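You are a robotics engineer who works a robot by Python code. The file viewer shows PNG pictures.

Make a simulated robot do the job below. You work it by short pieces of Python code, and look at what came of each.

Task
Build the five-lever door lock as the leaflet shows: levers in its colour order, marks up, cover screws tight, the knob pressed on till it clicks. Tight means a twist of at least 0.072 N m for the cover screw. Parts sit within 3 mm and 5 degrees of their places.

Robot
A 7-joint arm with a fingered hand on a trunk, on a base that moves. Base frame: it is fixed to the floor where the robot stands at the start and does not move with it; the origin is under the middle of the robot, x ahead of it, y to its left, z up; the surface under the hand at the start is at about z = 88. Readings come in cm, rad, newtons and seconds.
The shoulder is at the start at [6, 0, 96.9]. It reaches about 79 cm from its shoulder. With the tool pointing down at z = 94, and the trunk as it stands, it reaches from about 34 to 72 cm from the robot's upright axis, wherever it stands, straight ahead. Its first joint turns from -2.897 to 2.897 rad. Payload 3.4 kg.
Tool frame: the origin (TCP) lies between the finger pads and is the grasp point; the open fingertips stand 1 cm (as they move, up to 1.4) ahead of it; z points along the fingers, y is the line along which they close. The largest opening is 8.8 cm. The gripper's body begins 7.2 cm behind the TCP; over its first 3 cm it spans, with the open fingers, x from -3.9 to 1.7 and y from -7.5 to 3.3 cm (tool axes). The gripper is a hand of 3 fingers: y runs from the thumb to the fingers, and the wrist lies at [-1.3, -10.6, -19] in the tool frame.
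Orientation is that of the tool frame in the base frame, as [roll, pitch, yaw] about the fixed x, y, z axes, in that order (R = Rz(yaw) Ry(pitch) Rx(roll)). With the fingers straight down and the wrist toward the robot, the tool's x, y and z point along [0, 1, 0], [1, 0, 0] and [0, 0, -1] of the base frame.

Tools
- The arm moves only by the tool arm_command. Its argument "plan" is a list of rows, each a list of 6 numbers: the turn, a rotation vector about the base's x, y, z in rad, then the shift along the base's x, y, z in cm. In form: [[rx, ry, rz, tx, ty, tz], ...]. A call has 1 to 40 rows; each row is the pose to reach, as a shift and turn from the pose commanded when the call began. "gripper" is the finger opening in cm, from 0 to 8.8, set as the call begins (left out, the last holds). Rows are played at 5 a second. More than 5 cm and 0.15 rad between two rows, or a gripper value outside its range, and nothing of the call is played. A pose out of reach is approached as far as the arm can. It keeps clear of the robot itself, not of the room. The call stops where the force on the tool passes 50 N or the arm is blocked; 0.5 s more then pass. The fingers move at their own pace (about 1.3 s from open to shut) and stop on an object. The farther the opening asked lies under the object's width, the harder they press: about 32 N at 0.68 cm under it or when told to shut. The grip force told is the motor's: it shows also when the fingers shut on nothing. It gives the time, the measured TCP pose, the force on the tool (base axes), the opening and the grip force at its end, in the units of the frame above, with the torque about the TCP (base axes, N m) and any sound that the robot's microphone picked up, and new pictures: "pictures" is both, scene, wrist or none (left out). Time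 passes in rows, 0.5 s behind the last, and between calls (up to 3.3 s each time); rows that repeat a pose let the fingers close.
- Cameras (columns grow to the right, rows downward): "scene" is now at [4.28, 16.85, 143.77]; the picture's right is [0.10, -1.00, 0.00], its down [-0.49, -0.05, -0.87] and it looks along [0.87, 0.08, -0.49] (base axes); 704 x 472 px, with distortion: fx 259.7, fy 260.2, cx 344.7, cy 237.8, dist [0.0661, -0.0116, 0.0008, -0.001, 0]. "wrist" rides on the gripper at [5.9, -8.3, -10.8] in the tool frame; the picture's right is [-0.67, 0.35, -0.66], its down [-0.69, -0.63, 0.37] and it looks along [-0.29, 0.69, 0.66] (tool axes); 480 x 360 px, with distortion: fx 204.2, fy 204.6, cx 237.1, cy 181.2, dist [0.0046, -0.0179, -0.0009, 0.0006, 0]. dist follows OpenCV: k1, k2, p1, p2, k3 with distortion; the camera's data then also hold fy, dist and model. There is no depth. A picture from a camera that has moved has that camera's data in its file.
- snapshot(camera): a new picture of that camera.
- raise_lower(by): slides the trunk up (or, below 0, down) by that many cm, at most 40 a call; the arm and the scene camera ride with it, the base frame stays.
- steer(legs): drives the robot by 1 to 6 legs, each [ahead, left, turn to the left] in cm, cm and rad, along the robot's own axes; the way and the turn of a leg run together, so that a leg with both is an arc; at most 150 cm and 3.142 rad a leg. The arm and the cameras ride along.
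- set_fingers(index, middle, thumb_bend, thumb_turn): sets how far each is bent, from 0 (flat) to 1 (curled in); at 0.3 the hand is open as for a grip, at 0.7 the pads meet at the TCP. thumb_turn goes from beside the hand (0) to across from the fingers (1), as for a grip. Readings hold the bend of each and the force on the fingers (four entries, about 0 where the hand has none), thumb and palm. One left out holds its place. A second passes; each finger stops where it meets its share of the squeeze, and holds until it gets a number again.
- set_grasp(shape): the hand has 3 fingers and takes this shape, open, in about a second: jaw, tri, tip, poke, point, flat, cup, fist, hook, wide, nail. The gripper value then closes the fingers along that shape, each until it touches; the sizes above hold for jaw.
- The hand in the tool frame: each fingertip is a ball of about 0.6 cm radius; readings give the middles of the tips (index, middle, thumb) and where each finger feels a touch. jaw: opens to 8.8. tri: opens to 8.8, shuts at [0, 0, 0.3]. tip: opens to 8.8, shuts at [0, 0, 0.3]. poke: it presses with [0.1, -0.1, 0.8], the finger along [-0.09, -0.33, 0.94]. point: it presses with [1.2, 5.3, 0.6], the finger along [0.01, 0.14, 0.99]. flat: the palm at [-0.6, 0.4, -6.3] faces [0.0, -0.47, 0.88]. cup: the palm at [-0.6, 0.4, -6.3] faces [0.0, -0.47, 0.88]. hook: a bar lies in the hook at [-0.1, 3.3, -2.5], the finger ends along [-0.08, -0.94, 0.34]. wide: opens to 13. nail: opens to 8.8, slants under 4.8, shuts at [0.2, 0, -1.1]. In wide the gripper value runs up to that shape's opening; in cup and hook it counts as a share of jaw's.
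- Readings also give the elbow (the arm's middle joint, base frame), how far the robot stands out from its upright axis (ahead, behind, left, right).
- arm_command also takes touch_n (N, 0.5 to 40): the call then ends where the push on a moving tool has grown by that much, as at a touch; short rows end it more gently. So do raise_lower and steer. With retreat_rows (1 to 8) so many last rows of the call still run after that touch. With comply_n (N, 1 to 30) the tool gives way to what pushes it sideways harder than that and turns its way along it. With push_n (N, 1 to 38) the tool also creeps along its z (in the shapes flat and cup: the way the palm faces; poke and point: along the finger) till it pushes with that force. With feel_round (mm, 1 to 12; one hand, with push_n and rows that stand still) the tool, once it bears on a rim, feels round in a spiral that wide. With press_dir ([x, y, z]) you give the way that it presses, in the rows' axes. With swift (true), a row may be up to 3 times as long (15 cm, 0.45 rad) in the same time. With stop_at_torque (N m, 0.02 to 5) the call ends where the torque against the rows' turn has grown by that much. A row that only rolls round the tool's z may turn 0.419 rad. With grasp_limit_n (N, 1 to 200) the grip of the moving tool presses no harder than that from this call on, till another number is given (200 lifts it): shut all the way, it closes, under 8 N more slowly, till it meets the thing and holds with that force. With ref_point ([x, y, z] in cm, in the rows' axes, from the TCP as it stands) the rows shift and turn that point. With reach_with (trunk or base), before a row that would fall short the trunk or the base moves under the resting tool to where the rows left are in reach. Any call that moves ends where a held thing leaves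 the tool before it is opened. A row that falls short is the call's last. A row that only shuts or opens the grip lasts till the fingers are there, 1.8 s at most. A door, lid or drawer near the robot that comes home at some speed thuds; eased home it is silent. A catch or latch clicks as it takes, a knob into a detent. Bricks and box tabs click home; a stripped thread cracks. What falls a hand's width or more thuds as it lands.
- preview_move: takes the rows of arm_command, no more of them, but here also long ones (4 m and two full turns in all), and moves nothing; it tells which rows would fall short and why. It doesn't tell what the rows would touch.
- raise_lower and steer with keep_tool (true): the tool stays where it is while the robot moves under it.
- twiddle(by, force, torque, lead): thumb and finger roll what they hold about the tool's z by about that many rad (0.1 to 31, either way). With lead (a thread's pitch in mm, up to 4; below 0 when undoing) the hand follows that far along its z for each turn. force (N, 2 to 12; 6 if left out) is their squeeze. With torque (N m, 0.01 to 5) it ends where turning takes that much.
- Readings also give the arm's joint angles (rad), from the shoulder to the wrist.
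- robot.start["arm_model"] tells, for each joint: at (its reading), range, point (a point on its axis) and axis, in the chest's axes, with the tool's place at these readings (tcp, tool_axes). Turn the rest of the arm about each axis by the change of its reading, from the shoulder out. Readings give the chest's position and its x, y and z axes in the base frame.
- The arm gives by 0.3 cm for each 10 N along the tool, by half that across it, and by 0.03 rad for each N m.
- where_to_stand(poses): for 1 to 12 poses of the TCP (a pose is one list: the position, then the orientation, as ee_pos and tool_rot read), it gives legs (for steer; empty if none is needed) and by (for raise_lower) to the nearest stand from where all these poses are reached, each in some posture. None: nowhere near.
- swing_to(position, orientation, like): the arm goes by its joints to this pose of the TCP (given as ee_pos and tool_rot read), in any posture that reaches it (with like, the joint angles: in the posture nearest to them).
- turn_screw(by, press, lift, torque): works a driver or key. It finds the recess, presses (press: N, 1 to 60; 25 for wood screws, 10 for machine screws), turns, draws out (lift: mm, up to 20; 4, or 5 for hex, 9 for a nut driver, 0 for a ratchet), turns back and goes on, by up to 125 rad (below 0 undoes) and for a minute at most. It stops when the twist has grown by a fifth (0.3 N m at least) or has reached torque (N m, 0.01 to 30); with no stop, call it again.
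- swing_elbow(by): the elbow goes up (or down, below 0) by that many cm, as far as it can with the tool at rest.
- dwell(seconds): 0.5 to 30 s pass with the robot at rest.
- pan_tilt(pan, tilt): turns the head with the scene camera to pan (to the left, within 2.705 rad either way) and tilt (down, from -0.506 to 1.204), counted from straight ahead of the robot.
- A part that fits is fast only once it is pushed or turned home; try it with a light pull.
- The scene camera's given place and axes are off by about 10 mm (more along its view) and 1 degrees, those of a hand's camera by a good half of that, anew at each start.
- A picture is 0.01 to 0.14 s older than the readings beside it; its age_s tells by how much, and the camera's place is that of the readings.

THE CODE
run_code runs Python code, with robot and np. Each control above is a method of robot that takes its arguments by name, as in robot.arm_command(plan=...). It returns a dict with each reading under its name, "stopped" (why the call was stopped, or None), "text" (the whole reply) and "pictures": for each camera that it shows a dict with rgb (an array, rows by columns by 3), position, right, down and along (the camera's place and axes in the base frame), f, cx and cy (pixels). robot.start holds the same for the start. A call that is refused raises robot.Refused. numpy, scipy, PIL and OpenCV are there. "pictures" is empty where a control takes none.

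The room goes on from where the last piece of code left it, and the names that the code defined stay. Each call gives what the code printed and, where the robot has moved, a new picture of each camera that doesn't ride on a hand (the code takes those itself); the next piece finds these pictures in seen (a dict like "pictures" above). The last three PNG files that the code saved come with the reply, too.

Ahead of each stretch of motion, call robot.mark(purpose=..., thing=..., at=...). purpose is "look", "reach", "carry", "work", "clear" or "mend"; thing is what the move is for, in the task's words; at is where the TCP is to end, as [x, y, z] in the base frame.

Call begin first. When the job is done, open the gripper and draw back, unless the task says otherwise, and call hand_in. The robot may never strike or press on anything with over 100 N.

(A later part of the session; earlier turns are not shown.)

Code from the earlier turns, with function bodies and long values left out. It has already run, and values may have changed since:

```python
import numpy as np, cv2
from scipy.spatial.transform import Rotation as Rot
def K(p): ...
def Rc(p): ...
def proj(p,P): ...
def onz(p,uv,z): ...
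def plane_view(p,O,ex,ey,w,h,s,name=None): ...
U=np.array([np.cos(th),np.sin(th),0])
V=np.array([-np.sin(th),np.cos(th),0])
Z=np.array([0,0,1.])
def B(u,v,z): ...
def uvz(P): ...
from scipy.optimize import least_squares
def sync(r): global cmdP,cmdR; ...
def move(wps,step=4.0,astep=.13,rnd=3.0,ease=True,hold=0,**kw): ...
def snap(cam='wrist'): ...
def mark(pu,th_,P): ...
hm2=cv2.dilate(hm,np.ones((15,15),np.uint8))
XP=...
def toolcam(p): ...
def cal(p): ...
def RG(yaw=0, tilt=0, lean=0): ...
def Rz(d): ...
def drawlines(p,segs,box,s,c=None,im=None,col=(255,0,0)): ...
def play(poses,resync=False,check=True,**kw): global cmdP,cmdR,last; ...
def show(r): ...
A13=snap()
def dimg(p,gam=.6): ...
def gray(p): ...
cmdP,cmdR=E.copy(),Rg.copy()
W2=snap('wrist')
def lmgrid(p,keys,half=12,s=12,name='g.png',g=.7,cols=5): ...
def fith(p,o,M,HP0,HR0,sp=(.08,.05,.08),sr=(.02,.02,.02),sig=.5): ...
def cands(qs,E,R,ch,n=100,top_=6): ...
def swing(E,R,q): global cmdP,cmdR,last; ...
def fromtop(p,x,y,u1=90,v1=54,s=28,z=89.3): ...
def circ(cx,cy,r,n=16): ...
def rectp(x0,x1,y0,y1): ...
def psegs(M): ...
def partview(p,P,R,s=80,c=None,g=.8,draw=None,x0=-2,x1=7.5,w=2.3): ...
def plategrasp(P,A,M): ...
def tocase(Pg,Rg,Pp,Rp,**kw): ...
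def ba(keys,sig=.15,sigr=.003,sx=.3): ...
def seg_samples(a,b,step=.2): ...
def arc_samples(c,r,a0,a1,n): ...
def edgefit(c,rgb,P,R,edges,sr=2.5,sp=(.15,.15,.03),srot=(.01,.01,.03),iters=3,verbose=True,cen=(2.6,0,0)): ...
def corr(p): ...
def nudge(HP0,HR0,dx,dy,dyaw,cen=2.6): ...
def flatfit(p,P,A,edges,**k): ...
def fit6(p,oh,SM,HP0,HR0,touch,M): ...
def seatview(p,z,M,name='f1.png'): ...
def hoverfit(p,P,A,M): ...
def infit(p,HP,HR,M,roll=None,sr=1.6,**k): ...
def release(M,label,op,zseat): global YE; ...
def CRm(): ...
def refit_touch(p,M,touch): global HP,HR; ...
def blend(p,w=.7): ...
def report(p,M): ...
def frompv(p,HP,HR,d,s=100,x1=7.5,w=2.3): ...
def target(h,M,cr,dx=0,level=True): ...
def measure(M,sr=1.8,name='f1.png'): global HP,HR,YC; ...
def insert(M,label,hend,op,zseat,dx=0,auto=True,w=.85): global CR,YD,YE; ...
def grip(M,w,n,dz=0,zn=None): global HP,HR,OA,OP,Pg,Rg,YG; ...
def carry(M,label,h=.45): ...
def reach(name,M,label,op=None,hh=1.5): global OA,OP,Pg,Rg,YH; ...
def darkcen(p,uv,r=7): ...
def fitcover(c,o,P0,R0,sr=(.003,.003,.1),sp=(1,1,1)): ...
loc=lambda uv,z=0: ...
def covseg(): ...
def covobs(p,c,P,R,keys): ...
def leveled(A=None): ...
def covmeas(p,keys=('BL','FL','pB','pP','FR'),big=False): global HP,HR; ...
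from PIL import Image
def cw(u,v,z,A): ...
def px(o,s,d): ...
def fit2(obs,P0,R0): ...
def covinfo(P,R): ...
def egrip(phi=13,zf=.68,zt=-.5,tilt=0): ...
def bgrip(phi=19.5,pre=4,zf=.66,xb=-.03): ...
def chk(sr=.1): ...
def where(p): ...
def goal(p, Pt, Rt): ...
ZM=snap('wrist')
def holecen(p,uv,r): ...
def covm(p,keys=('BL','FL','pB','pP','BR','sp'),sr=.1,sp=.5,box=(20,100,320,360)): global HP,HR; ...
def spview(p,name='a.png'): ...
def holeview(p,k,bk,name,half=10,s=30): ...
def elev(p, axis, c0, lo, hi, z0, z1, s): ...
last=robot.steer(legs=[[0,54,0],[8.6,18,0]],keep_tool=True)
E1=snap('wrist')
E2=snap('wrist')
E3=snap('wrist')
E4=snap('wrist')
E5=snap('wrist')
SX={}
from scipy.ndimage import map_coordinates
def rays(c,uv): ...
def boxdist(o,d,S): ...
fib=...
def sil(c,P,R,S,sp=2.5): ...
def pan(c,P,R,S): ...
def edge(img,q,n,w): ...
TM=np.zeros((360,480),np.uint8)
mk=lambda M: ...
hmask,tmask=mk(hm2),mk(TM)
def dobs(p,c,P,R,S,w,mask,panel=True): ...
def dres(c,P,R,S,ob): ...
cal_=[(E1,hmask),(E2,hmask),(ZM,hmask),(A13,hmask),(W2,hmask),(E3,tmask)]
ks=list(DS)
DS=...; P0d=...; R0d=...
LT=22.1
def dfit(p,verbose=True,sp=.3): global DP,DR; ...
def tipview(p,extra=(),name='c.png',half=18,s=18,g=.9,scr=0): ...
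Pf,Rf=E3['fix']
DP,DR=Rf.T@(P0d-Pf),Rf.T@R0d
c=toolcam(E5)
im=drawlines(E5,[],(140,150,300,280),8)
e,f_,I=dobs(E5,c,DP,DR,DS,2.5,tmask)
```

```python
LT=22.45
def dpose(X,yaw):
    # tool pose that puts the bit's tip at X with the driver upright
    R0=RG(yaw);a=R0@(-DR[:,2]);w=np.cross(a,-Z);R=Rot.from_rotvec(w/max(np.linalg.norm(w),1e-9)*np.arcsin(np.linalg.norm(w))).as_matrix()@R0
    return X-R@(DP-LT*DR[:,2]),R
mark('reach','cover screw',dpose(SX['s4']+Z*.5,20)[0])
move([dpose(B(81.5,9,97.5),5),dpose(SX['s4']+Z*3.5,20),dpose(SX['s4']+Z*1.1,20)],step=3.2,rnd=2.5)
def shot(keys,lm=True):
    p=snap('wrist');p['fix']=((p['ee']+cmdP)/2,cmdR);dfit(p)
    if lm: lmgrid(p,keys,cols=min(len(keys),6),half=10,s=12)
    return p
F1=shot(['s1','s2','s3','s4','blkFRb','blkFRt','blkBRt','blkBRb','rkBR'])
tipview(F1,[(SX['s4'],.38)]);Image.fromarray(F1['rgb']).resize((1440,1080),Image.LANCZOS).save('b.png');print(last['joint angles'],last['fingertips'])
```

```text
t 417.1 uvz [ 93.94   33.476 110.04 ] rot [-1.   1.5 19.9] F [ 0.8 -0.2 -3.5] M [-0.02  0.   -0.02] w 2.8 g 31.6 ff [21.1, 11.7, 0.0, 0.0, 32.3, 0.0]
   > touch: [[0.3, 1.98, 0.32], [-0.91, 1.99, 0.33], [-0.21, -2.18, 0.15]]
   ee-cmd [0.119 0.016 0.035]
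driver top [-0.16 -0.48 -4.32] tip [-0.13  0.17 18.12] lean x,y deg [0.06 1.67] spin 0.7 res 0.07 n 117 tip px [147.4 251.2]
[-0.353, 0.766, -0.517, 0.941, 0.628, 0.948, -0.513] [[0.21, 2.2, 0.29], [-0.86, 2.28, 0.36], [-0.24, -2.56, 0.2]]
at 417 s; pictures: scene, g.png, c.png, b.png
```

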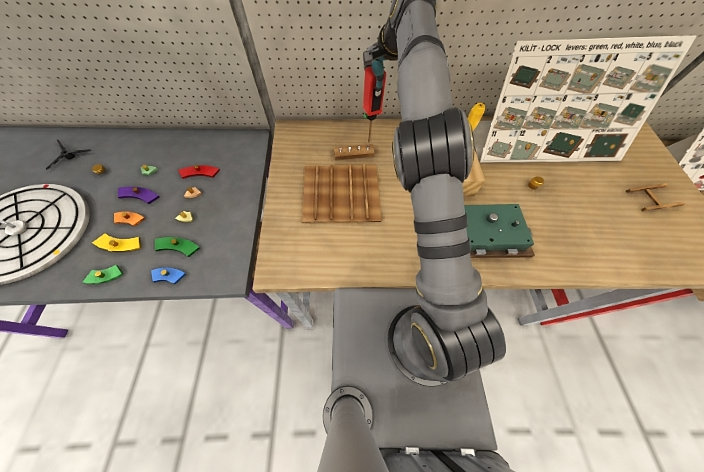

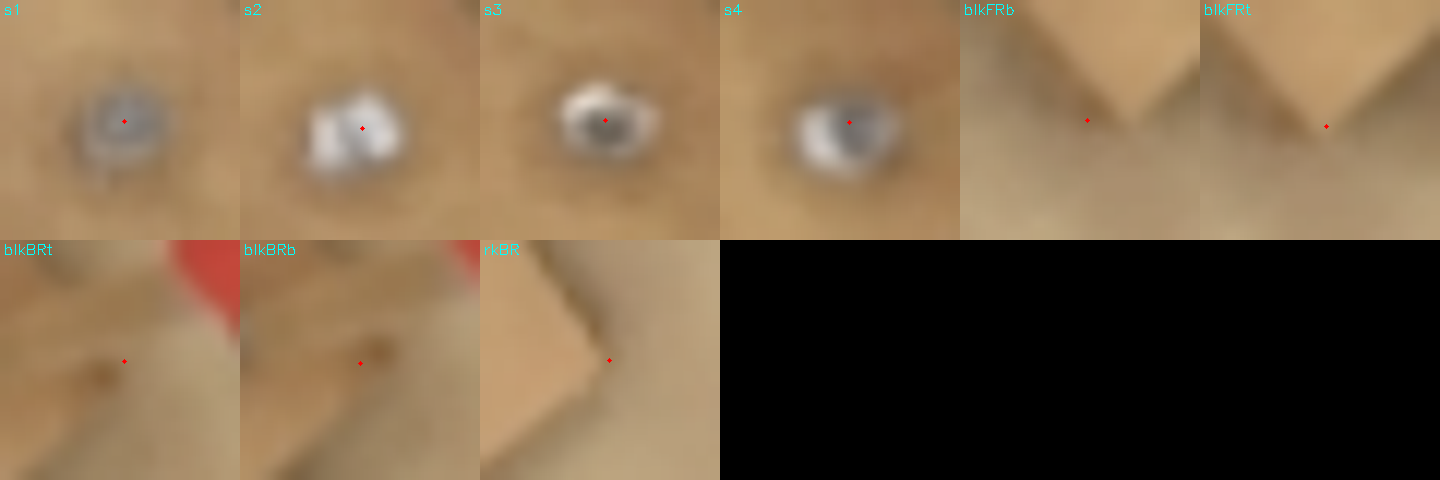

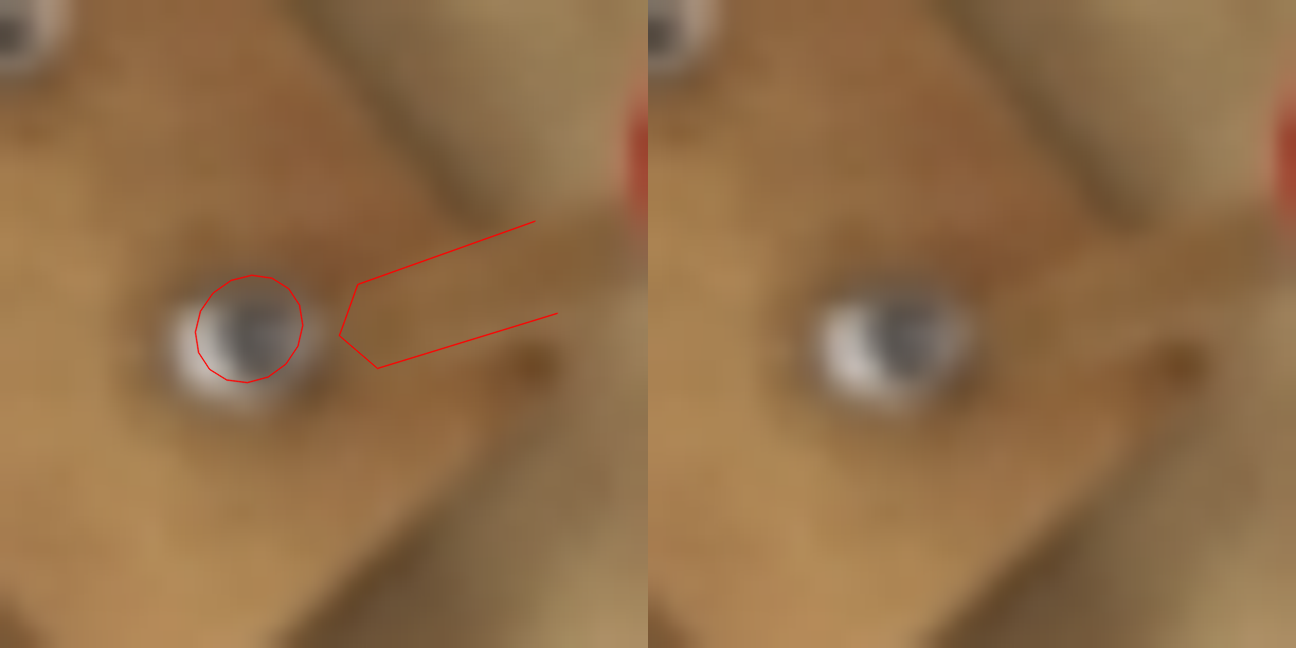

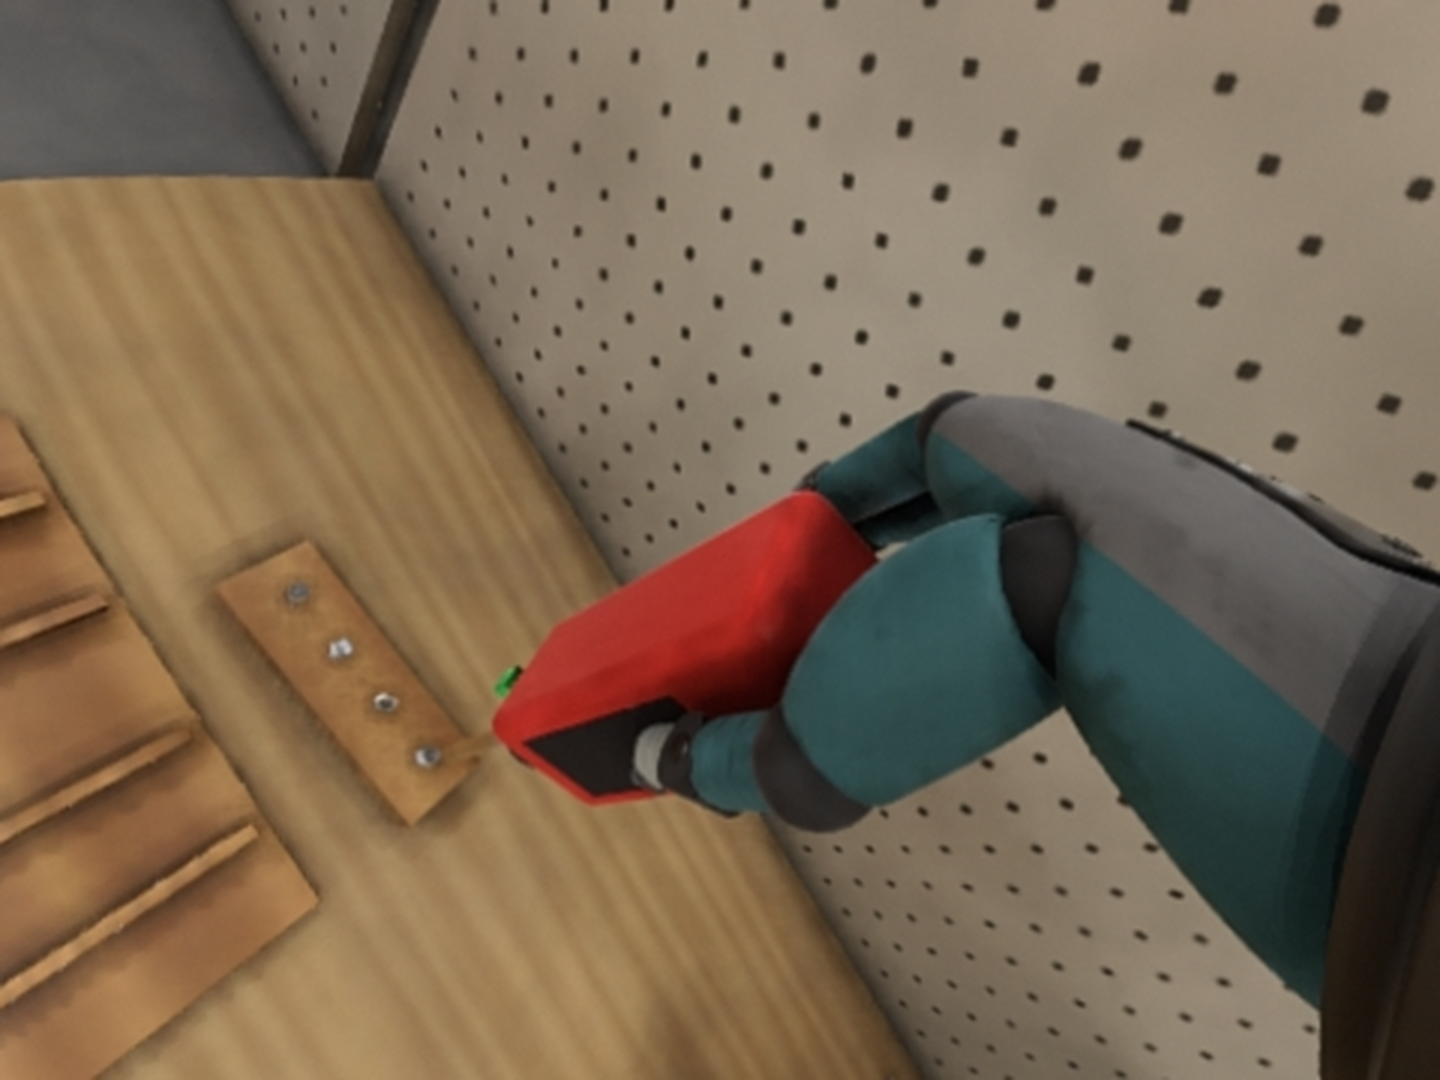

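```python
def tippx(p,xy): 
    o,s,w=p['_t'];return np.array(o)+(np.array([xy[0]%w,xy[1]])+.5)/s-.5
def tipw(p,ext=0):
    P,R=p['drv'];return p['fix'][0]+p['fix'][1]@(P-(LT+ext)*R[:,2])
def aimerr(p,uv,z,ext=0):
    T=tipw(p,ext);H=onz(cal(p),uv,z);ax=p['fix'][1]@(-p['drv'][1][:,2])
    print('tip',uvz(T),'target',uvz(H),'tip-target',uvz(T-H),'driver lean uv deg',np.round(np.degrees(uvz(ax)[:2]),1));return T-H
e=aimerr(F1,tippx(F1,(253,338)),90.73)
SH=snap('scene');cS=cal(SH);uv=proj(cS,SX['s4']).astype(int);T=tipw(F1)
segs=[(T,T+Z*6),(SX['s4']-V*.4,SX['s4']+V*.4),(SX['s3']-V*.4,SX['s3']+V*.4)];b=(uv[0]-16,uv[1]-22,uv[0]+12,uv[1]+10)
Image.fromarray(np.hstack([drawlines(dimg(SH,1),segs,b,24,c=cS),drawlines(dimg(SH,1),[],b,24)])).save('a.png')
```

```text
tip [93.639 33.057 91.905] target [93.503 33.278 90.73 ] tip-target [ 0.136 -0.221  1.175] driver lean uv deg [ 0.1 -0.5]
at 417 s; pictures: a.png
```

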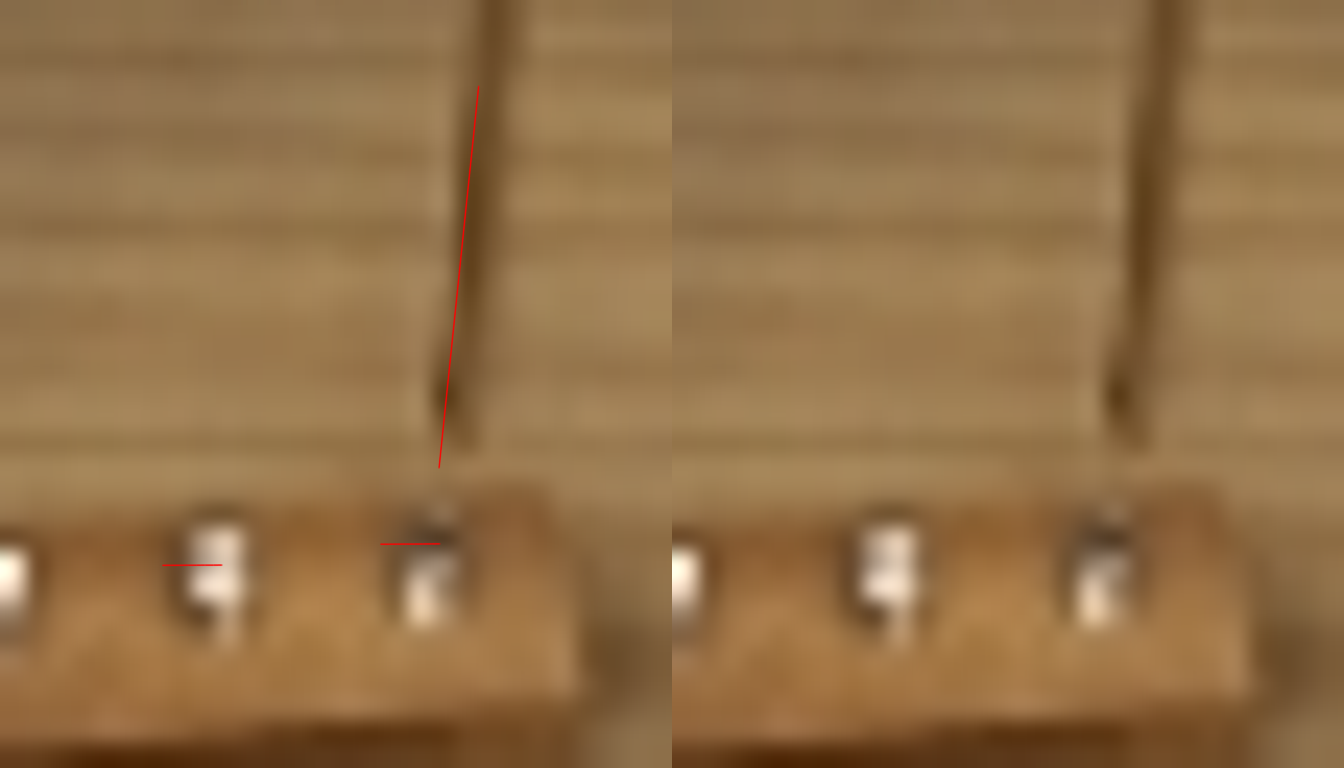

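```python
move([(cmdP-e+Z*.6,cmdR)],step=.4,ease=False,hold=1)
F2=shot([],False);tipview(F2,[(SX['s4'],.38)]);print(last['fingertips'])
```

```text
t 418.1 uvz [ 93.587  33.66  109.46 ] rot [-0.9  1.7 20. ] F [-0.1  0.  -3. ] M [ 0.05 -0.03  0.02] w 2.8 g 32.1 ff [21.1, 11.3, 0.0, 0.1, 32.3, 0.0]
   > touch: [[0.23, 2.06, 0.33], [-0.98, 1.97, 0.31], [-0.23, -2.24, 0.19]]
   ee-cmd [-0.099 -0.021  0.03 ]
driver top [-0.15 -0.5  -4.33] tip [-0.14  0.18 18.11] lean x,y deg [0.02 1.73] spin 0.6 res 0.08 n 117 tip px [147.5 251.1]
[[0.21, 2.2, 0.29], [-1.03, 2.31, 0.37], [-0.24, -2.56, 0.2]]
at 418 s; pictures: scene, c.png
```

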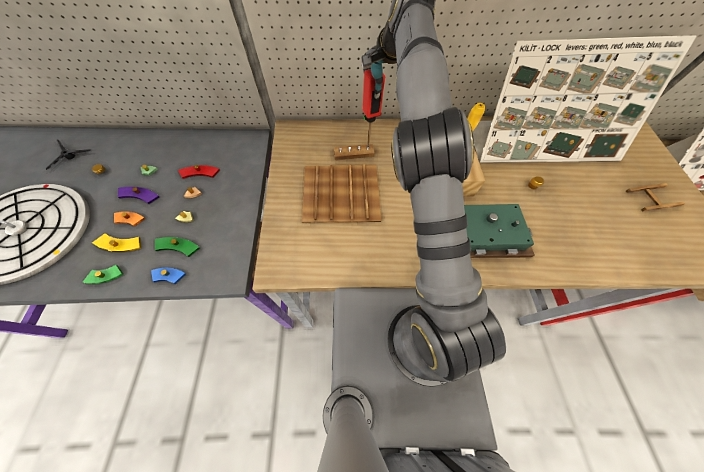

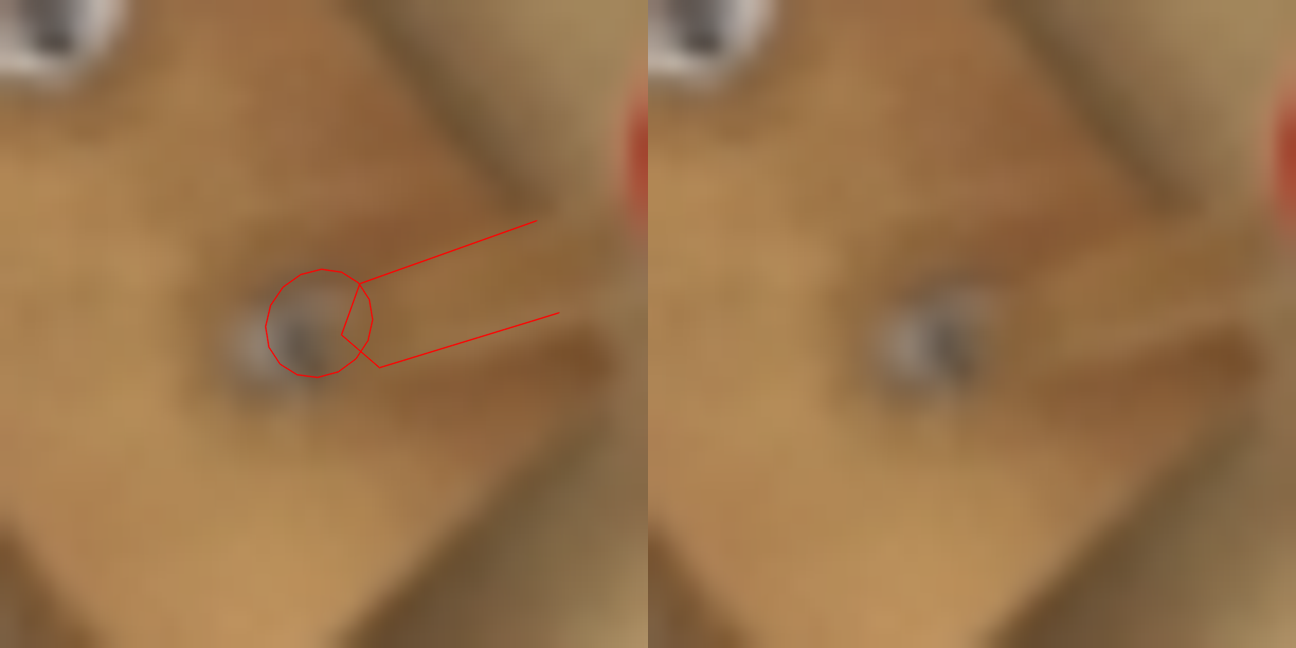

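```python
e=aimerr(F2,tippx(F2,(305,340)),90.73)
def tscrew(**kw):
    global last
    last=robot.turn_screw(**kw);sync(last);show(last);print('TEXT:',[l for l in last['text'].split('\n') if not any(l.startswith(k) for k in('time_s','ee_pos','tool_rot','ft_force','wrist_torque','width','grip_force','shape','bend','joint','elbow','trunk','robot x','stands','chest','head pan'))])
if np.linalg.norm(e[:2])<.15:
    mark('work','cover screw',cmdP+Z*1.2)
    tscrew(by=1.0,press=6,lift=20)
    F3=shot([],False);tipview(F3,[(SX['s4'],.38)])
    def sview(p,name='a.png',s=20):
        q=snap('scene');cS=cal(q);T=tipw(p);uv=proj(cS,T).astype(int);b=(uv[0]-16,uv[1]-16,uv[0]+16,uv[1]+20)
        Image.fromarray(np.hstack([drawlines(dimg(q,.9),[(T,T+Z*4)],b,s,c=cS),drawlines(dimg(q,.9),[],b,s)])).save(name);return q
    SI=sview(F3);print(uvz(tipw(F3)))
```

```text
tip [93.406 33.256 91.336] target [93.373 33.308 90.73 ] tip-target [ 0.034 -0.052  0.606] driver lean uv deg [ 0.2 -0.5]
t 507.4 uvz [ 93.961  33.076 112.46 ] rot [ 0.3  2.7 19.9] F [-0.6 -0.6 -3.6] M [ 0.02 -0.01  0.02] w 2.87 g 31.9 ff [22.0, 10.3, 0.0, 0.0, 31.1, 0.0]
   > mean force: [-0.03, 0.07, -3.11]
   > touch: [[0.04, 1.99, 0.35], [-0.96, 1.91, 0.33], [0.07, -2.18, 0.2]]
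   > turned: 0.0
   > stopped: nothing hangs on the bit
TEXT: ['mean force: [-0.03, 0.07, -3.11]', 'finger forces: [22.0, 10.3, 0.0, 0.0, 31.1, 0.0]', 'fingertips: [[-0.01, 2.23, 0.29], [-1.1, 2.26, 0.38], [-0.02, -2.47, 0.22]]', 'touch: [[0.04, 1.99, 0.35], [-0.96, 1.91, 0.33], [0.07, -2.18, 0.2]]', 'turned: 0.0', 'stopped: nothing hangs on the bit']
driver top [-0.12 -0.45 -4.28] tip [-0.2   0.17 18.16] lean x,y deg [-0.22  1.57] spin -4.6 res 0.05 n 121 tip px [147.7 251.5]
[93.345 32.891 94.306]
at 507 s; pictures: scene, c.png, a.png
```

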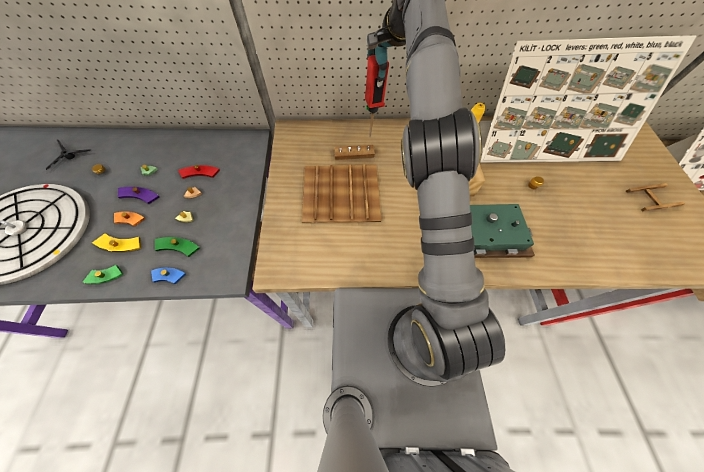

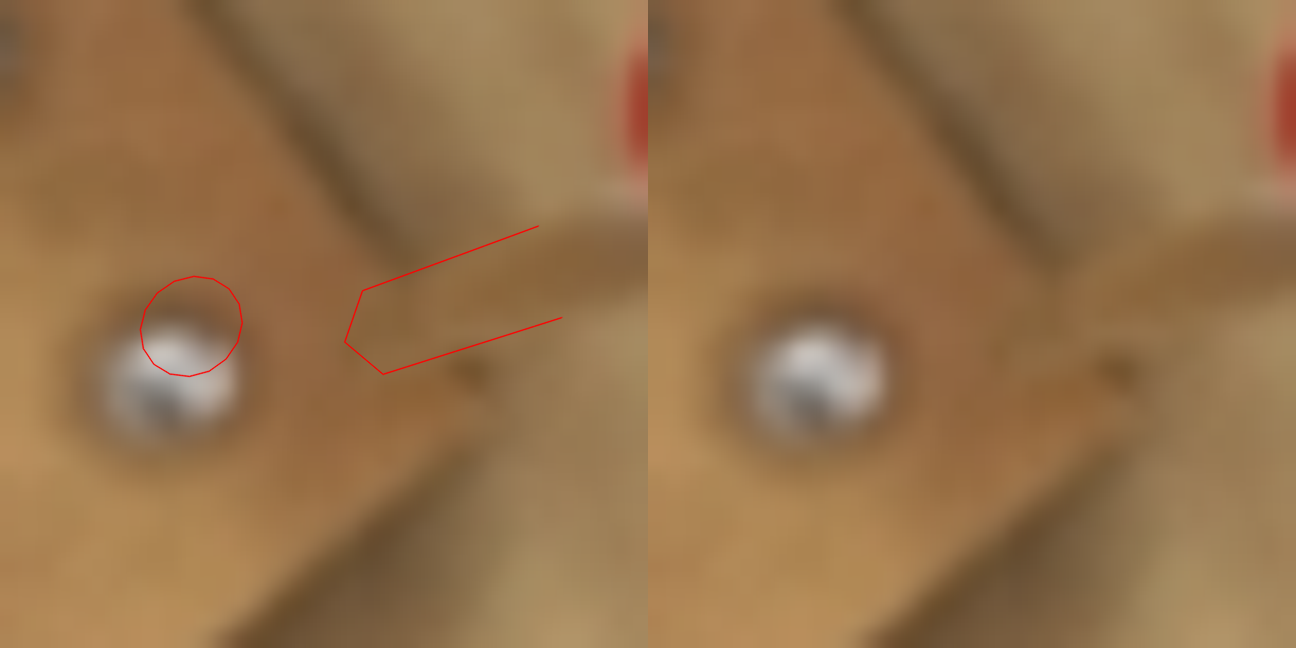

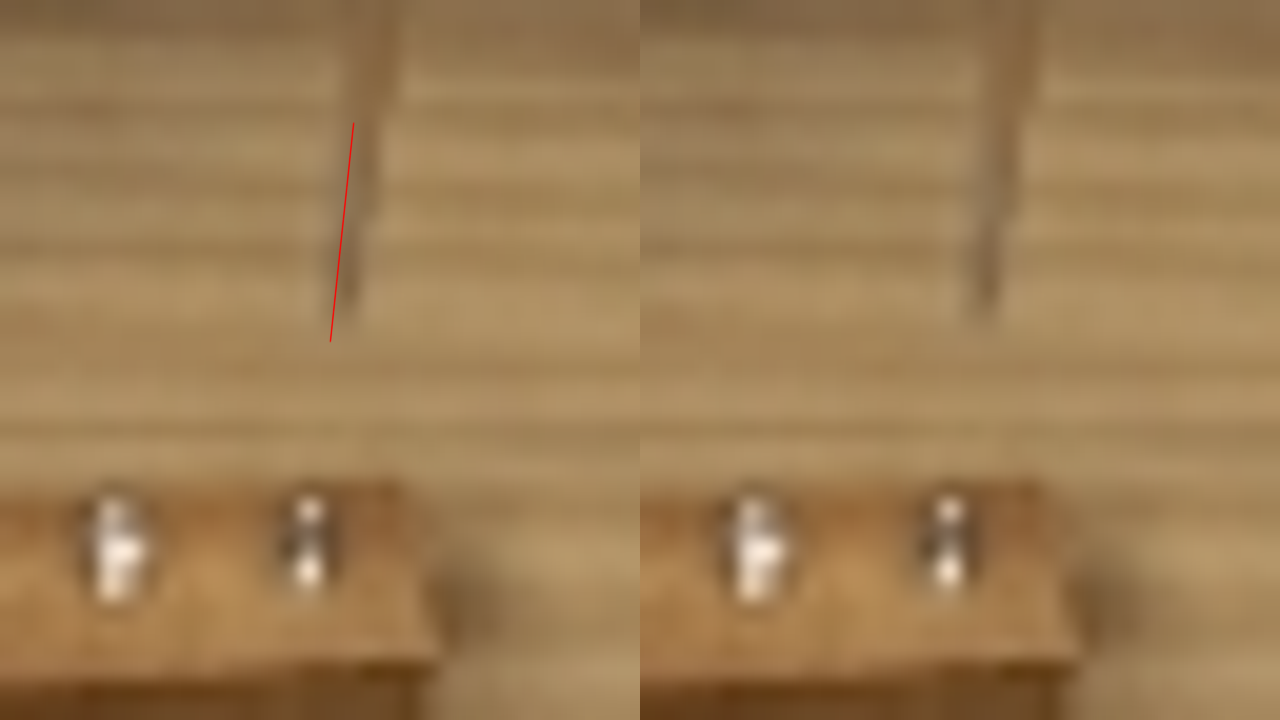

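```python
print(last['text'])
lmgrid(F3,['s1','s2','s3','s4','blkFRt','rkBR'],cols=6,half=10,s=12)
ims=[]
for p in (F1,F2,F3):
    c=cal(p);ims.append(plane_view(cal(dimg(p,.8)),B(97,45,89.45),-V,-U,16,7,80))
Image.fromarray(np.vstack(ims)).save('a.png')
```

```text
time_s: 507.4
ee_pos: [86.79, 48.89, 112.46]
tool_rot: [-3.097, -0.013, 2.093]
ft_force: [-0.5, -0.7, -3.6]
mean force: [-0.03, 0.07, -3.11]
wrist_torque: [0.02, -0.01, 0.02]
width: 2.87
grip_force: 31.9
shape: jaw
bend: [0.55, 0.56, 0.55, 1.0]
finger forces: [22.0, 10.3, 0.0, 0.0, 31.1, 0.0]
fingertips: [[-0.01, 2.23, 0.29], [-1.1, 2.26, 0.38], [-0.02, -2.47, 0.22]]
touch: [[0.04, 1.99, 0.35], [-0.96, 1.91, 0.33], [0.07, -2.18, 0.2]]
joint angles: [-0.272, 0.789, -0.445, 0.799, 0.576, 1.056, -0.456]
elbow: [48.45, 37.69, 127.54]
trunk travel left (down, up): [-58.7, 0.3]
robot x, y, heading: [23.16, 28.77, 0.171]
stands out: [71.6, 28.0, 27.3, 27.9]
chest position: [23.36, 29.2, 111.28]
chest axes: [[0.9855, 0.1695, -0.0004], [-0.1695, 0.9855, -0.0007], [0.0003, 0.0008, 1.0]]
head pan, tilt: [0.002, 1.1]
turned: 0.0
stopped: nothing hangs on the bit
at 507 s; pictures: g.png, a.png
```

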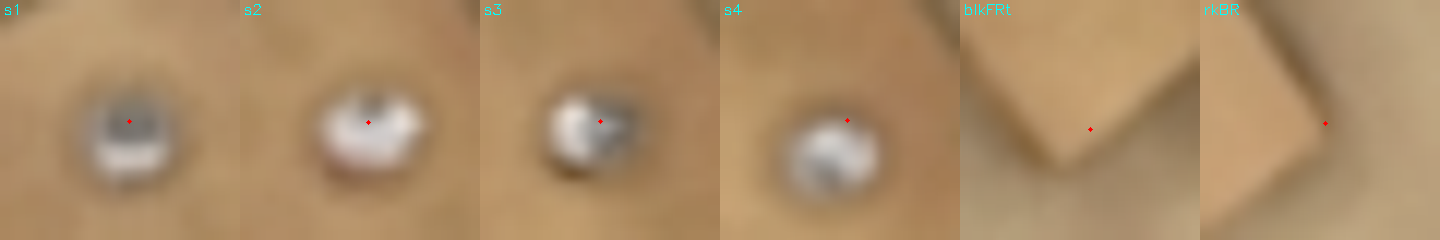

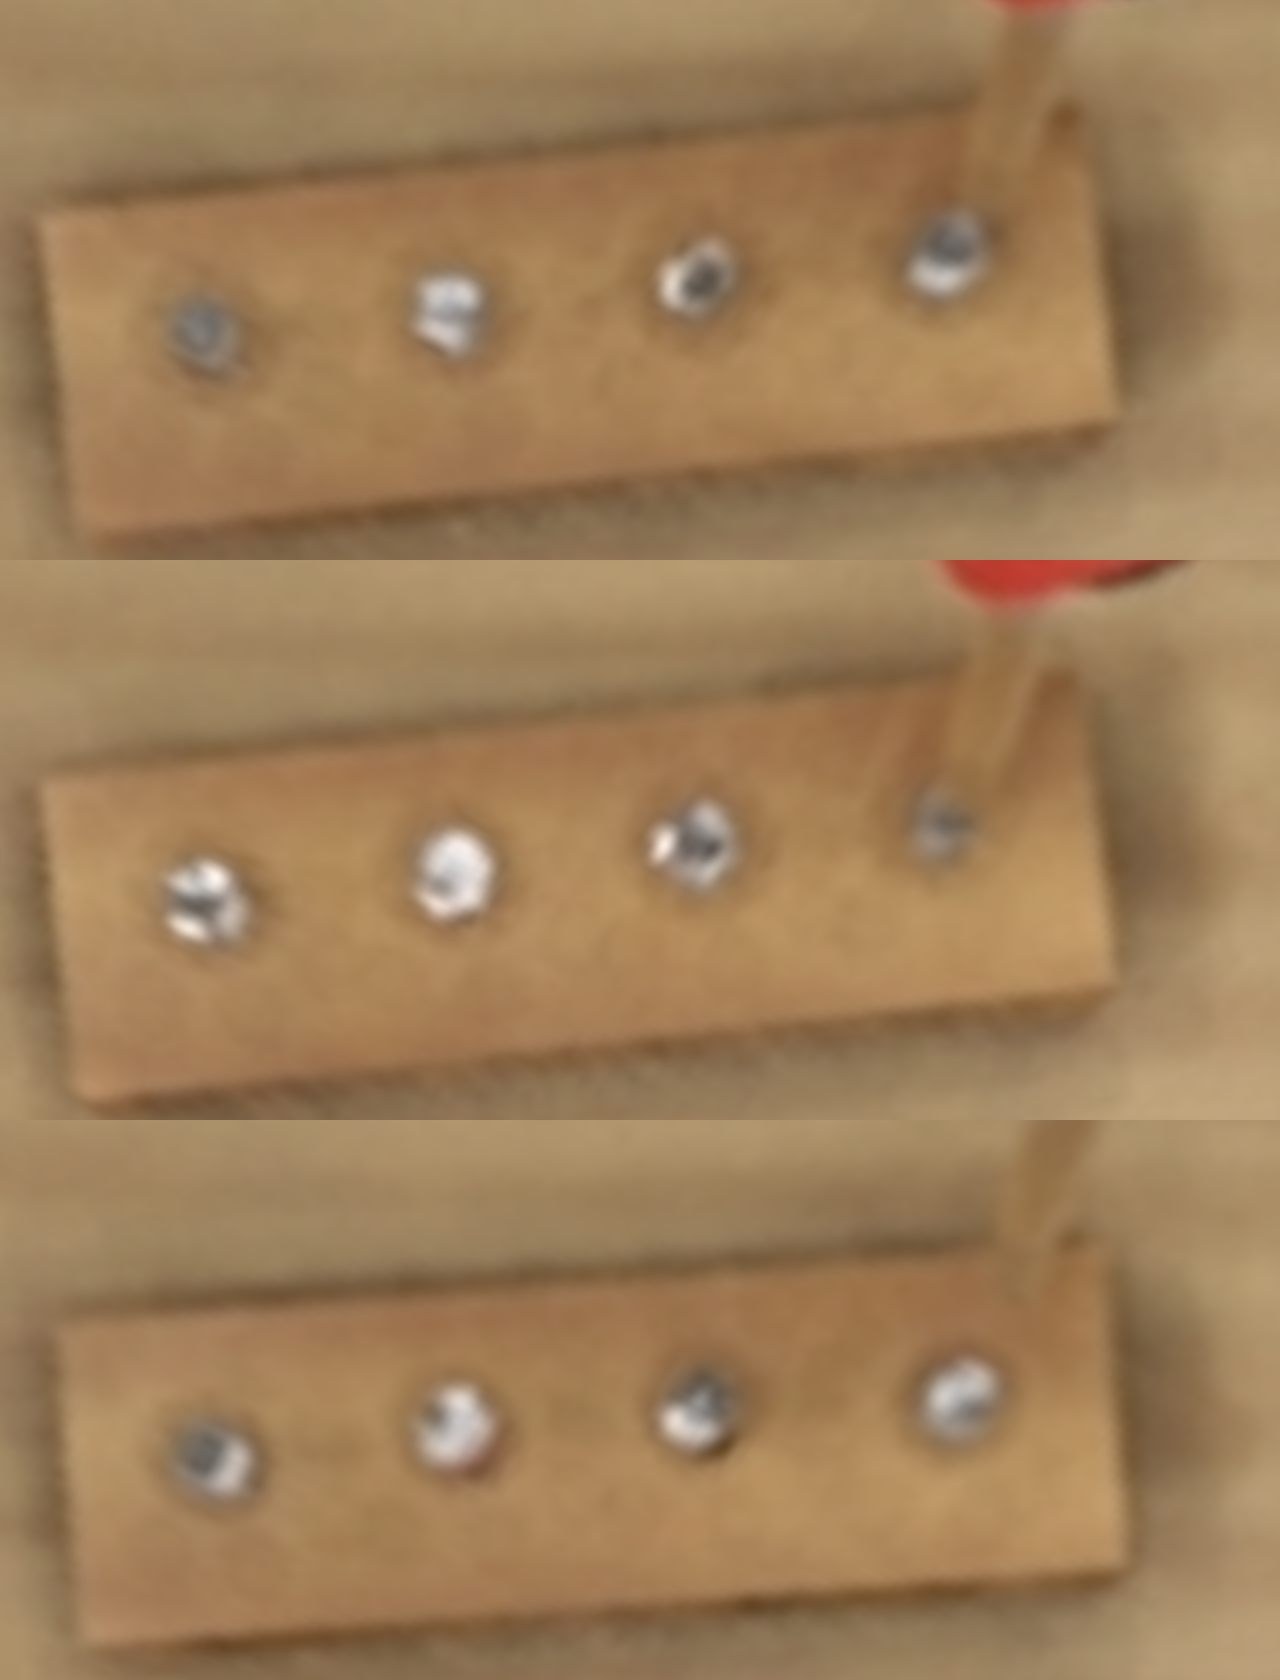

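```python
H4=onz(cal(F3),tippx(F3,(172,385)),90.73);print(uvz(H4))
mark('mend','cover screw',dpose(H4,20)[0])
move([dpose(H4+Z*1.6,20),dpose(H4+Z*.8,20)],step=1.0,astep=.03,hold=1)
F4=shot([],False);tipview(F4,[(H4,.38)]);print(last['fingertips'],last['chest position'])
def blockview(p,name='a.png',s=80):
    Image.fromarray(plane_view(cal(dimg(p,.8)),B(97,45,90.73),-V,-U,16,7,s)).save(name)
blockview(F4)
```

```text
[93.176 33.051 90.73 ]
t 508.8 uvz [ 93.486  33.434 109.46 ] rot [ 0.3  1.8 19.9] F [ 0.1 -0.  -3.2] M [-0.04 -0.01 -0.04] w 2.87 g 32.0 ff [22.1, 10.2, 0.0, 0.0, 31.1, 0.0]
   > touch: [[0.03, 1.99, 0.29], [-0.93, 1.83, 0.27], [0.0, -2.18, 0.17]]
   ee-cmd [ 0.046  0.147 -0.231]
driver top [-0.11 -0.46 -4.29] tip [-0.19  0.18 18.15] lean x,y deg [-0.21  1.63] spin -4.6 res 0.06 n 121 tip px [147.7 251.4]
[[-0.01, 2.23, 0.29], [-1.1, 2.26, 0.38], [-0.02, -2.47, 0.22]] [23.36, 29.21, 111.28]
at 509 s; pictures: scene, c.png, a.png
```

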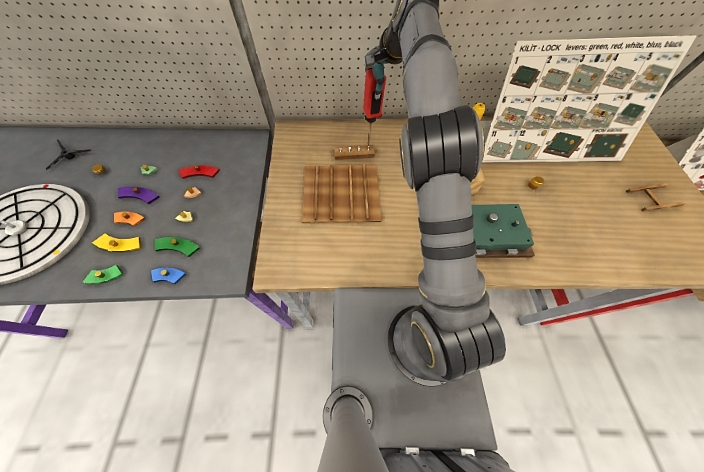

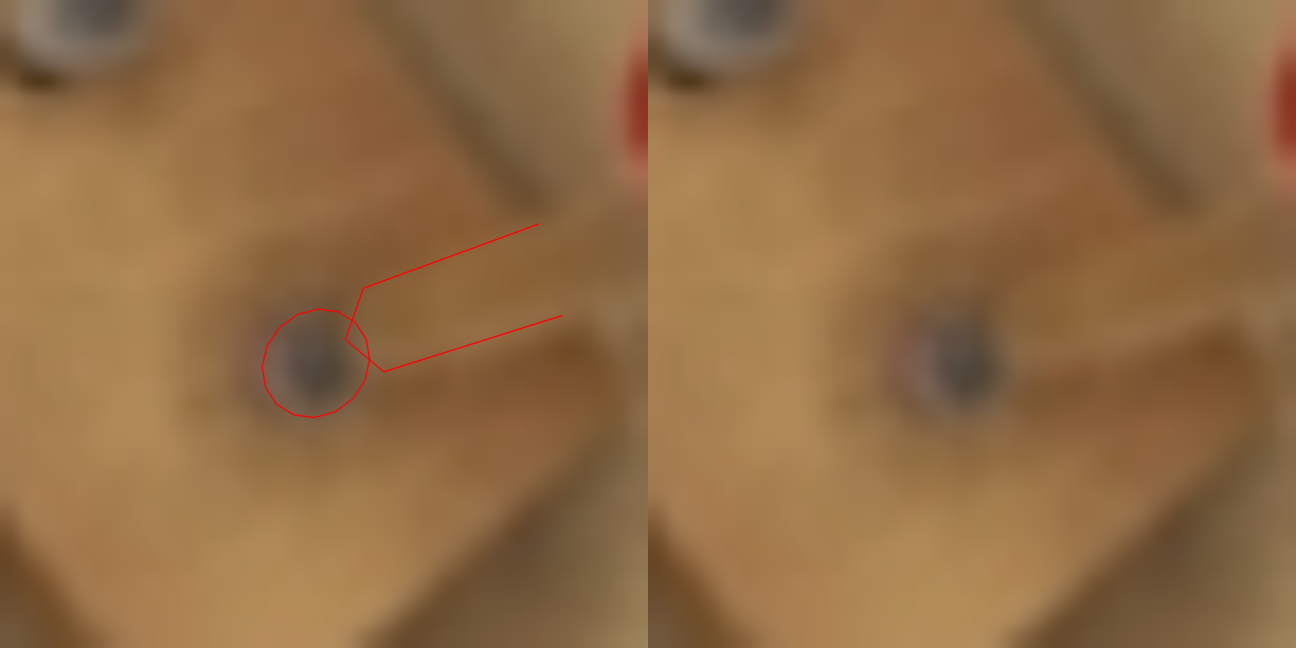

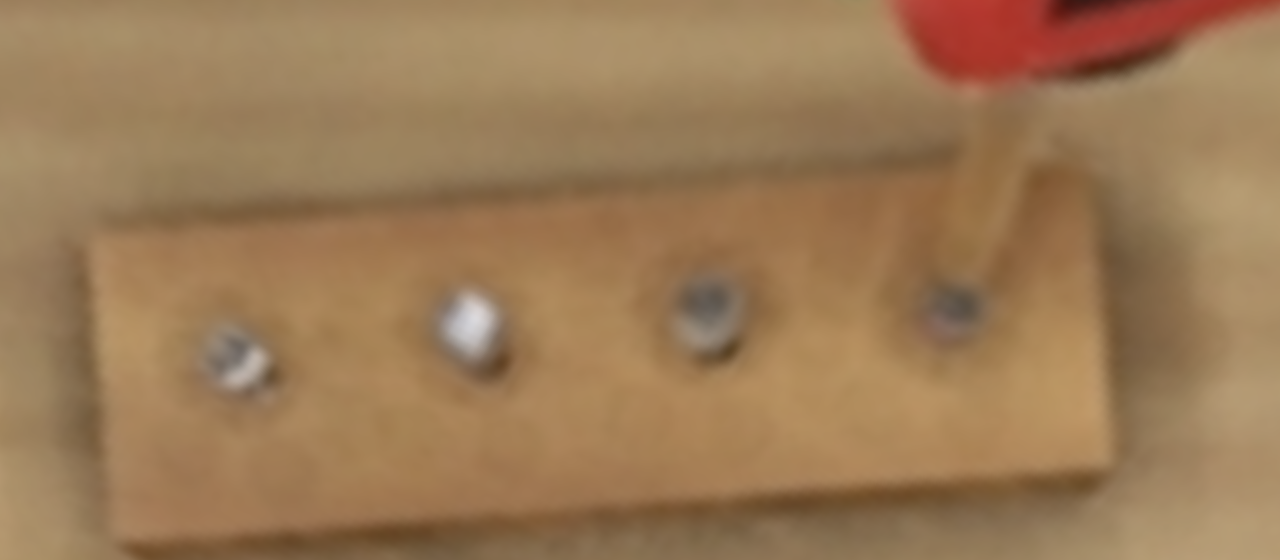

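```python
e=aimerr(F4,tippx(F4,(312,365)),90.73)
P1=cmdP-np.array([e[0],e[1],0])
ps=[(P1-Z*d,cmdR) for d in(.1,.25,.4,.55,.7,.85,1.0,1.15,1.3)]
play(ps,touch_n=4)
F5=shot([],False);tipview(F5,[(H4,.38)]);print(uvz(tipw(F5)));SJ=sview(F5)
```

```text
tip [93.21  33.137 91.422] target [93.145 33.052 90.73 ] tip-target [0.064 0.085 0.692] driver lean uv deg [0.1 0. ]
t 510.9 uvz [ 93.402  33.185 108.34 ] rot [ 0.2  1.6 19.9] F [-0.8  0.1 -0.2] M [-0.03 -0.   -0.01] w 2.87 g 31.9 ff [21.9, 10.2, 0.0, 0.0, 31.1, 0.0]
   > touch: [[-0.04, 2.02, 0.33], [-1.01, 1.87, 0.22], [-0.02, -2.24, 0.21]]
   ee-cmd [ 0.025 -0.017 -0.051]
driver top [-0.12 -0.44 -4.28] tip [-0.19  0.15 18.16] lean x,y deg [-0.17  1.5 ] spin -4.6 res 0.06 n 121 tip px [147.5 251.6]
[93.1   32.964 90.208]
at 511 s; pictures: scene, c.png, a.png
```

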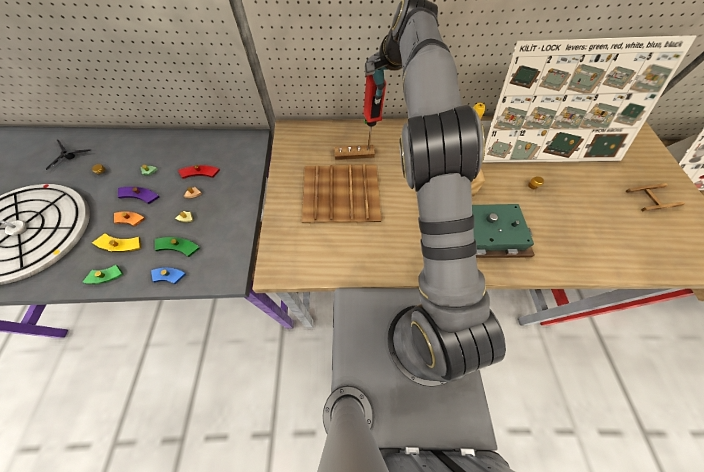

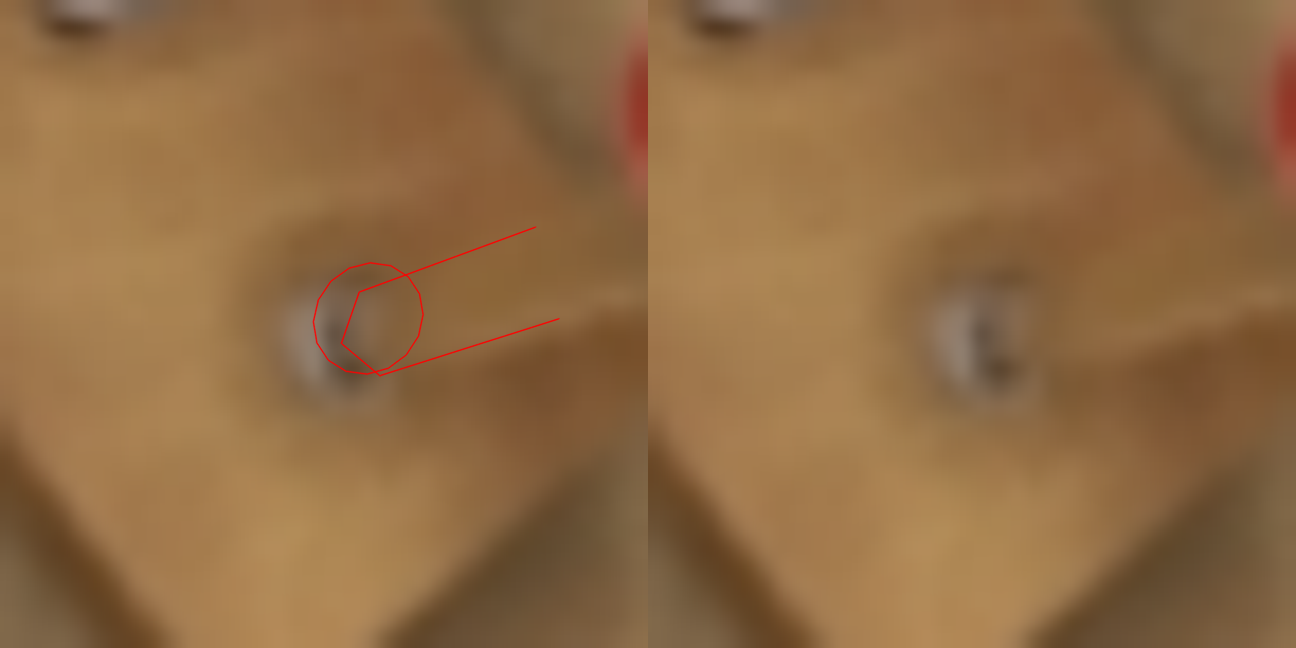

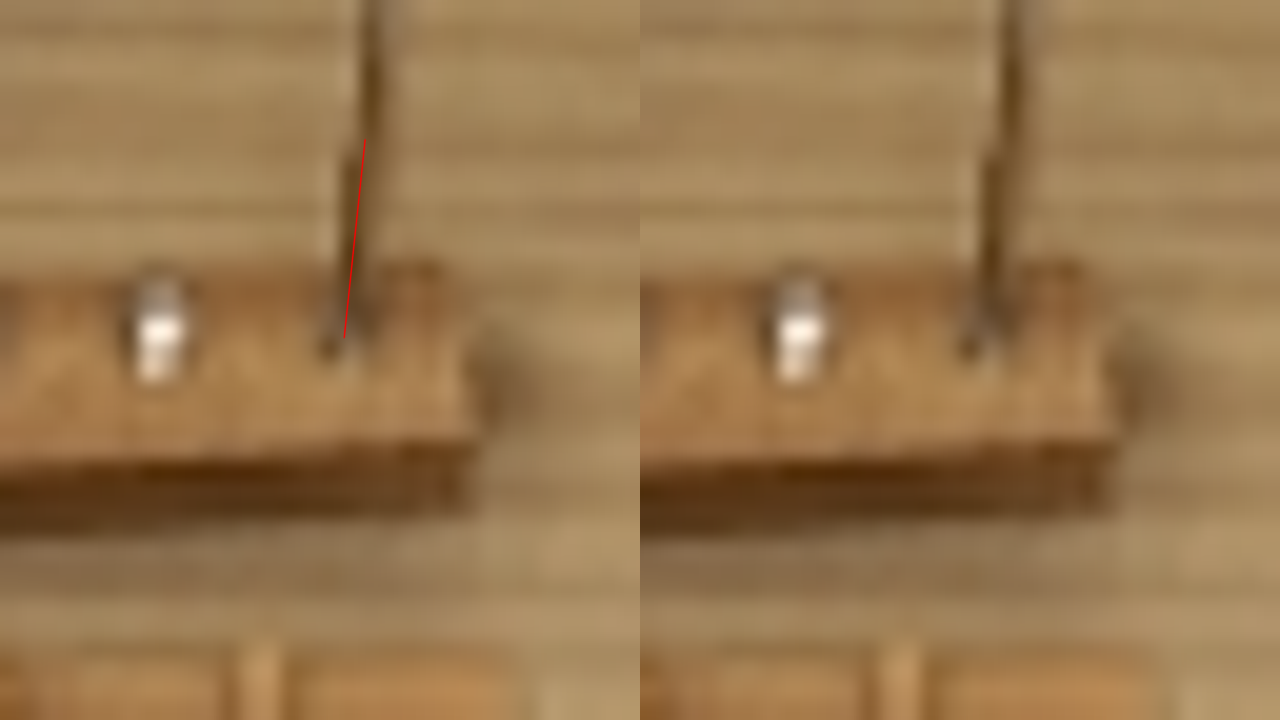

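```python
PSEAT=(cmdP.copy(),cmdR.copy())
mark('carry','cover screw',cmdP+Z*3)
play([(cmdP+Z*d,cmdR) for d in(.15,.35,.6,.9,1.1)])
F6=shot([],False);tipview(F6,[(H4,.38)]);print(uvz(tipw(F6)));SK=sview(F6)
```

```text
t 512.4 uvz [ 93.475  33.254 109.18 ] rot [ 0.1  1.7 19.8] F [-0.3 -0.  -3.2] M [0.02 0.03 0.  ] w 2.87 g 32.1 ff [22.0, 10.2, 0.0, 0.0, 31.0, 0.1]
   > touch: [[0.02, 2.04, 0.3], [-0.97, 1.84, 0.23], [0.03, -2.26, 0.21]]
   ee-cmd [ 0.098  0.051 -0.311]
driver top [-0.14 -0.42 -4.27] tip [-0.12  0.14 18.17] lean x,y deg [0.04 1.44] spin -4.5 res 0.06 n 121 tip px [147.  251.3]
[93.111 33.054 91.164]
at 512 s; pictures: scene, c.png, a.png
```

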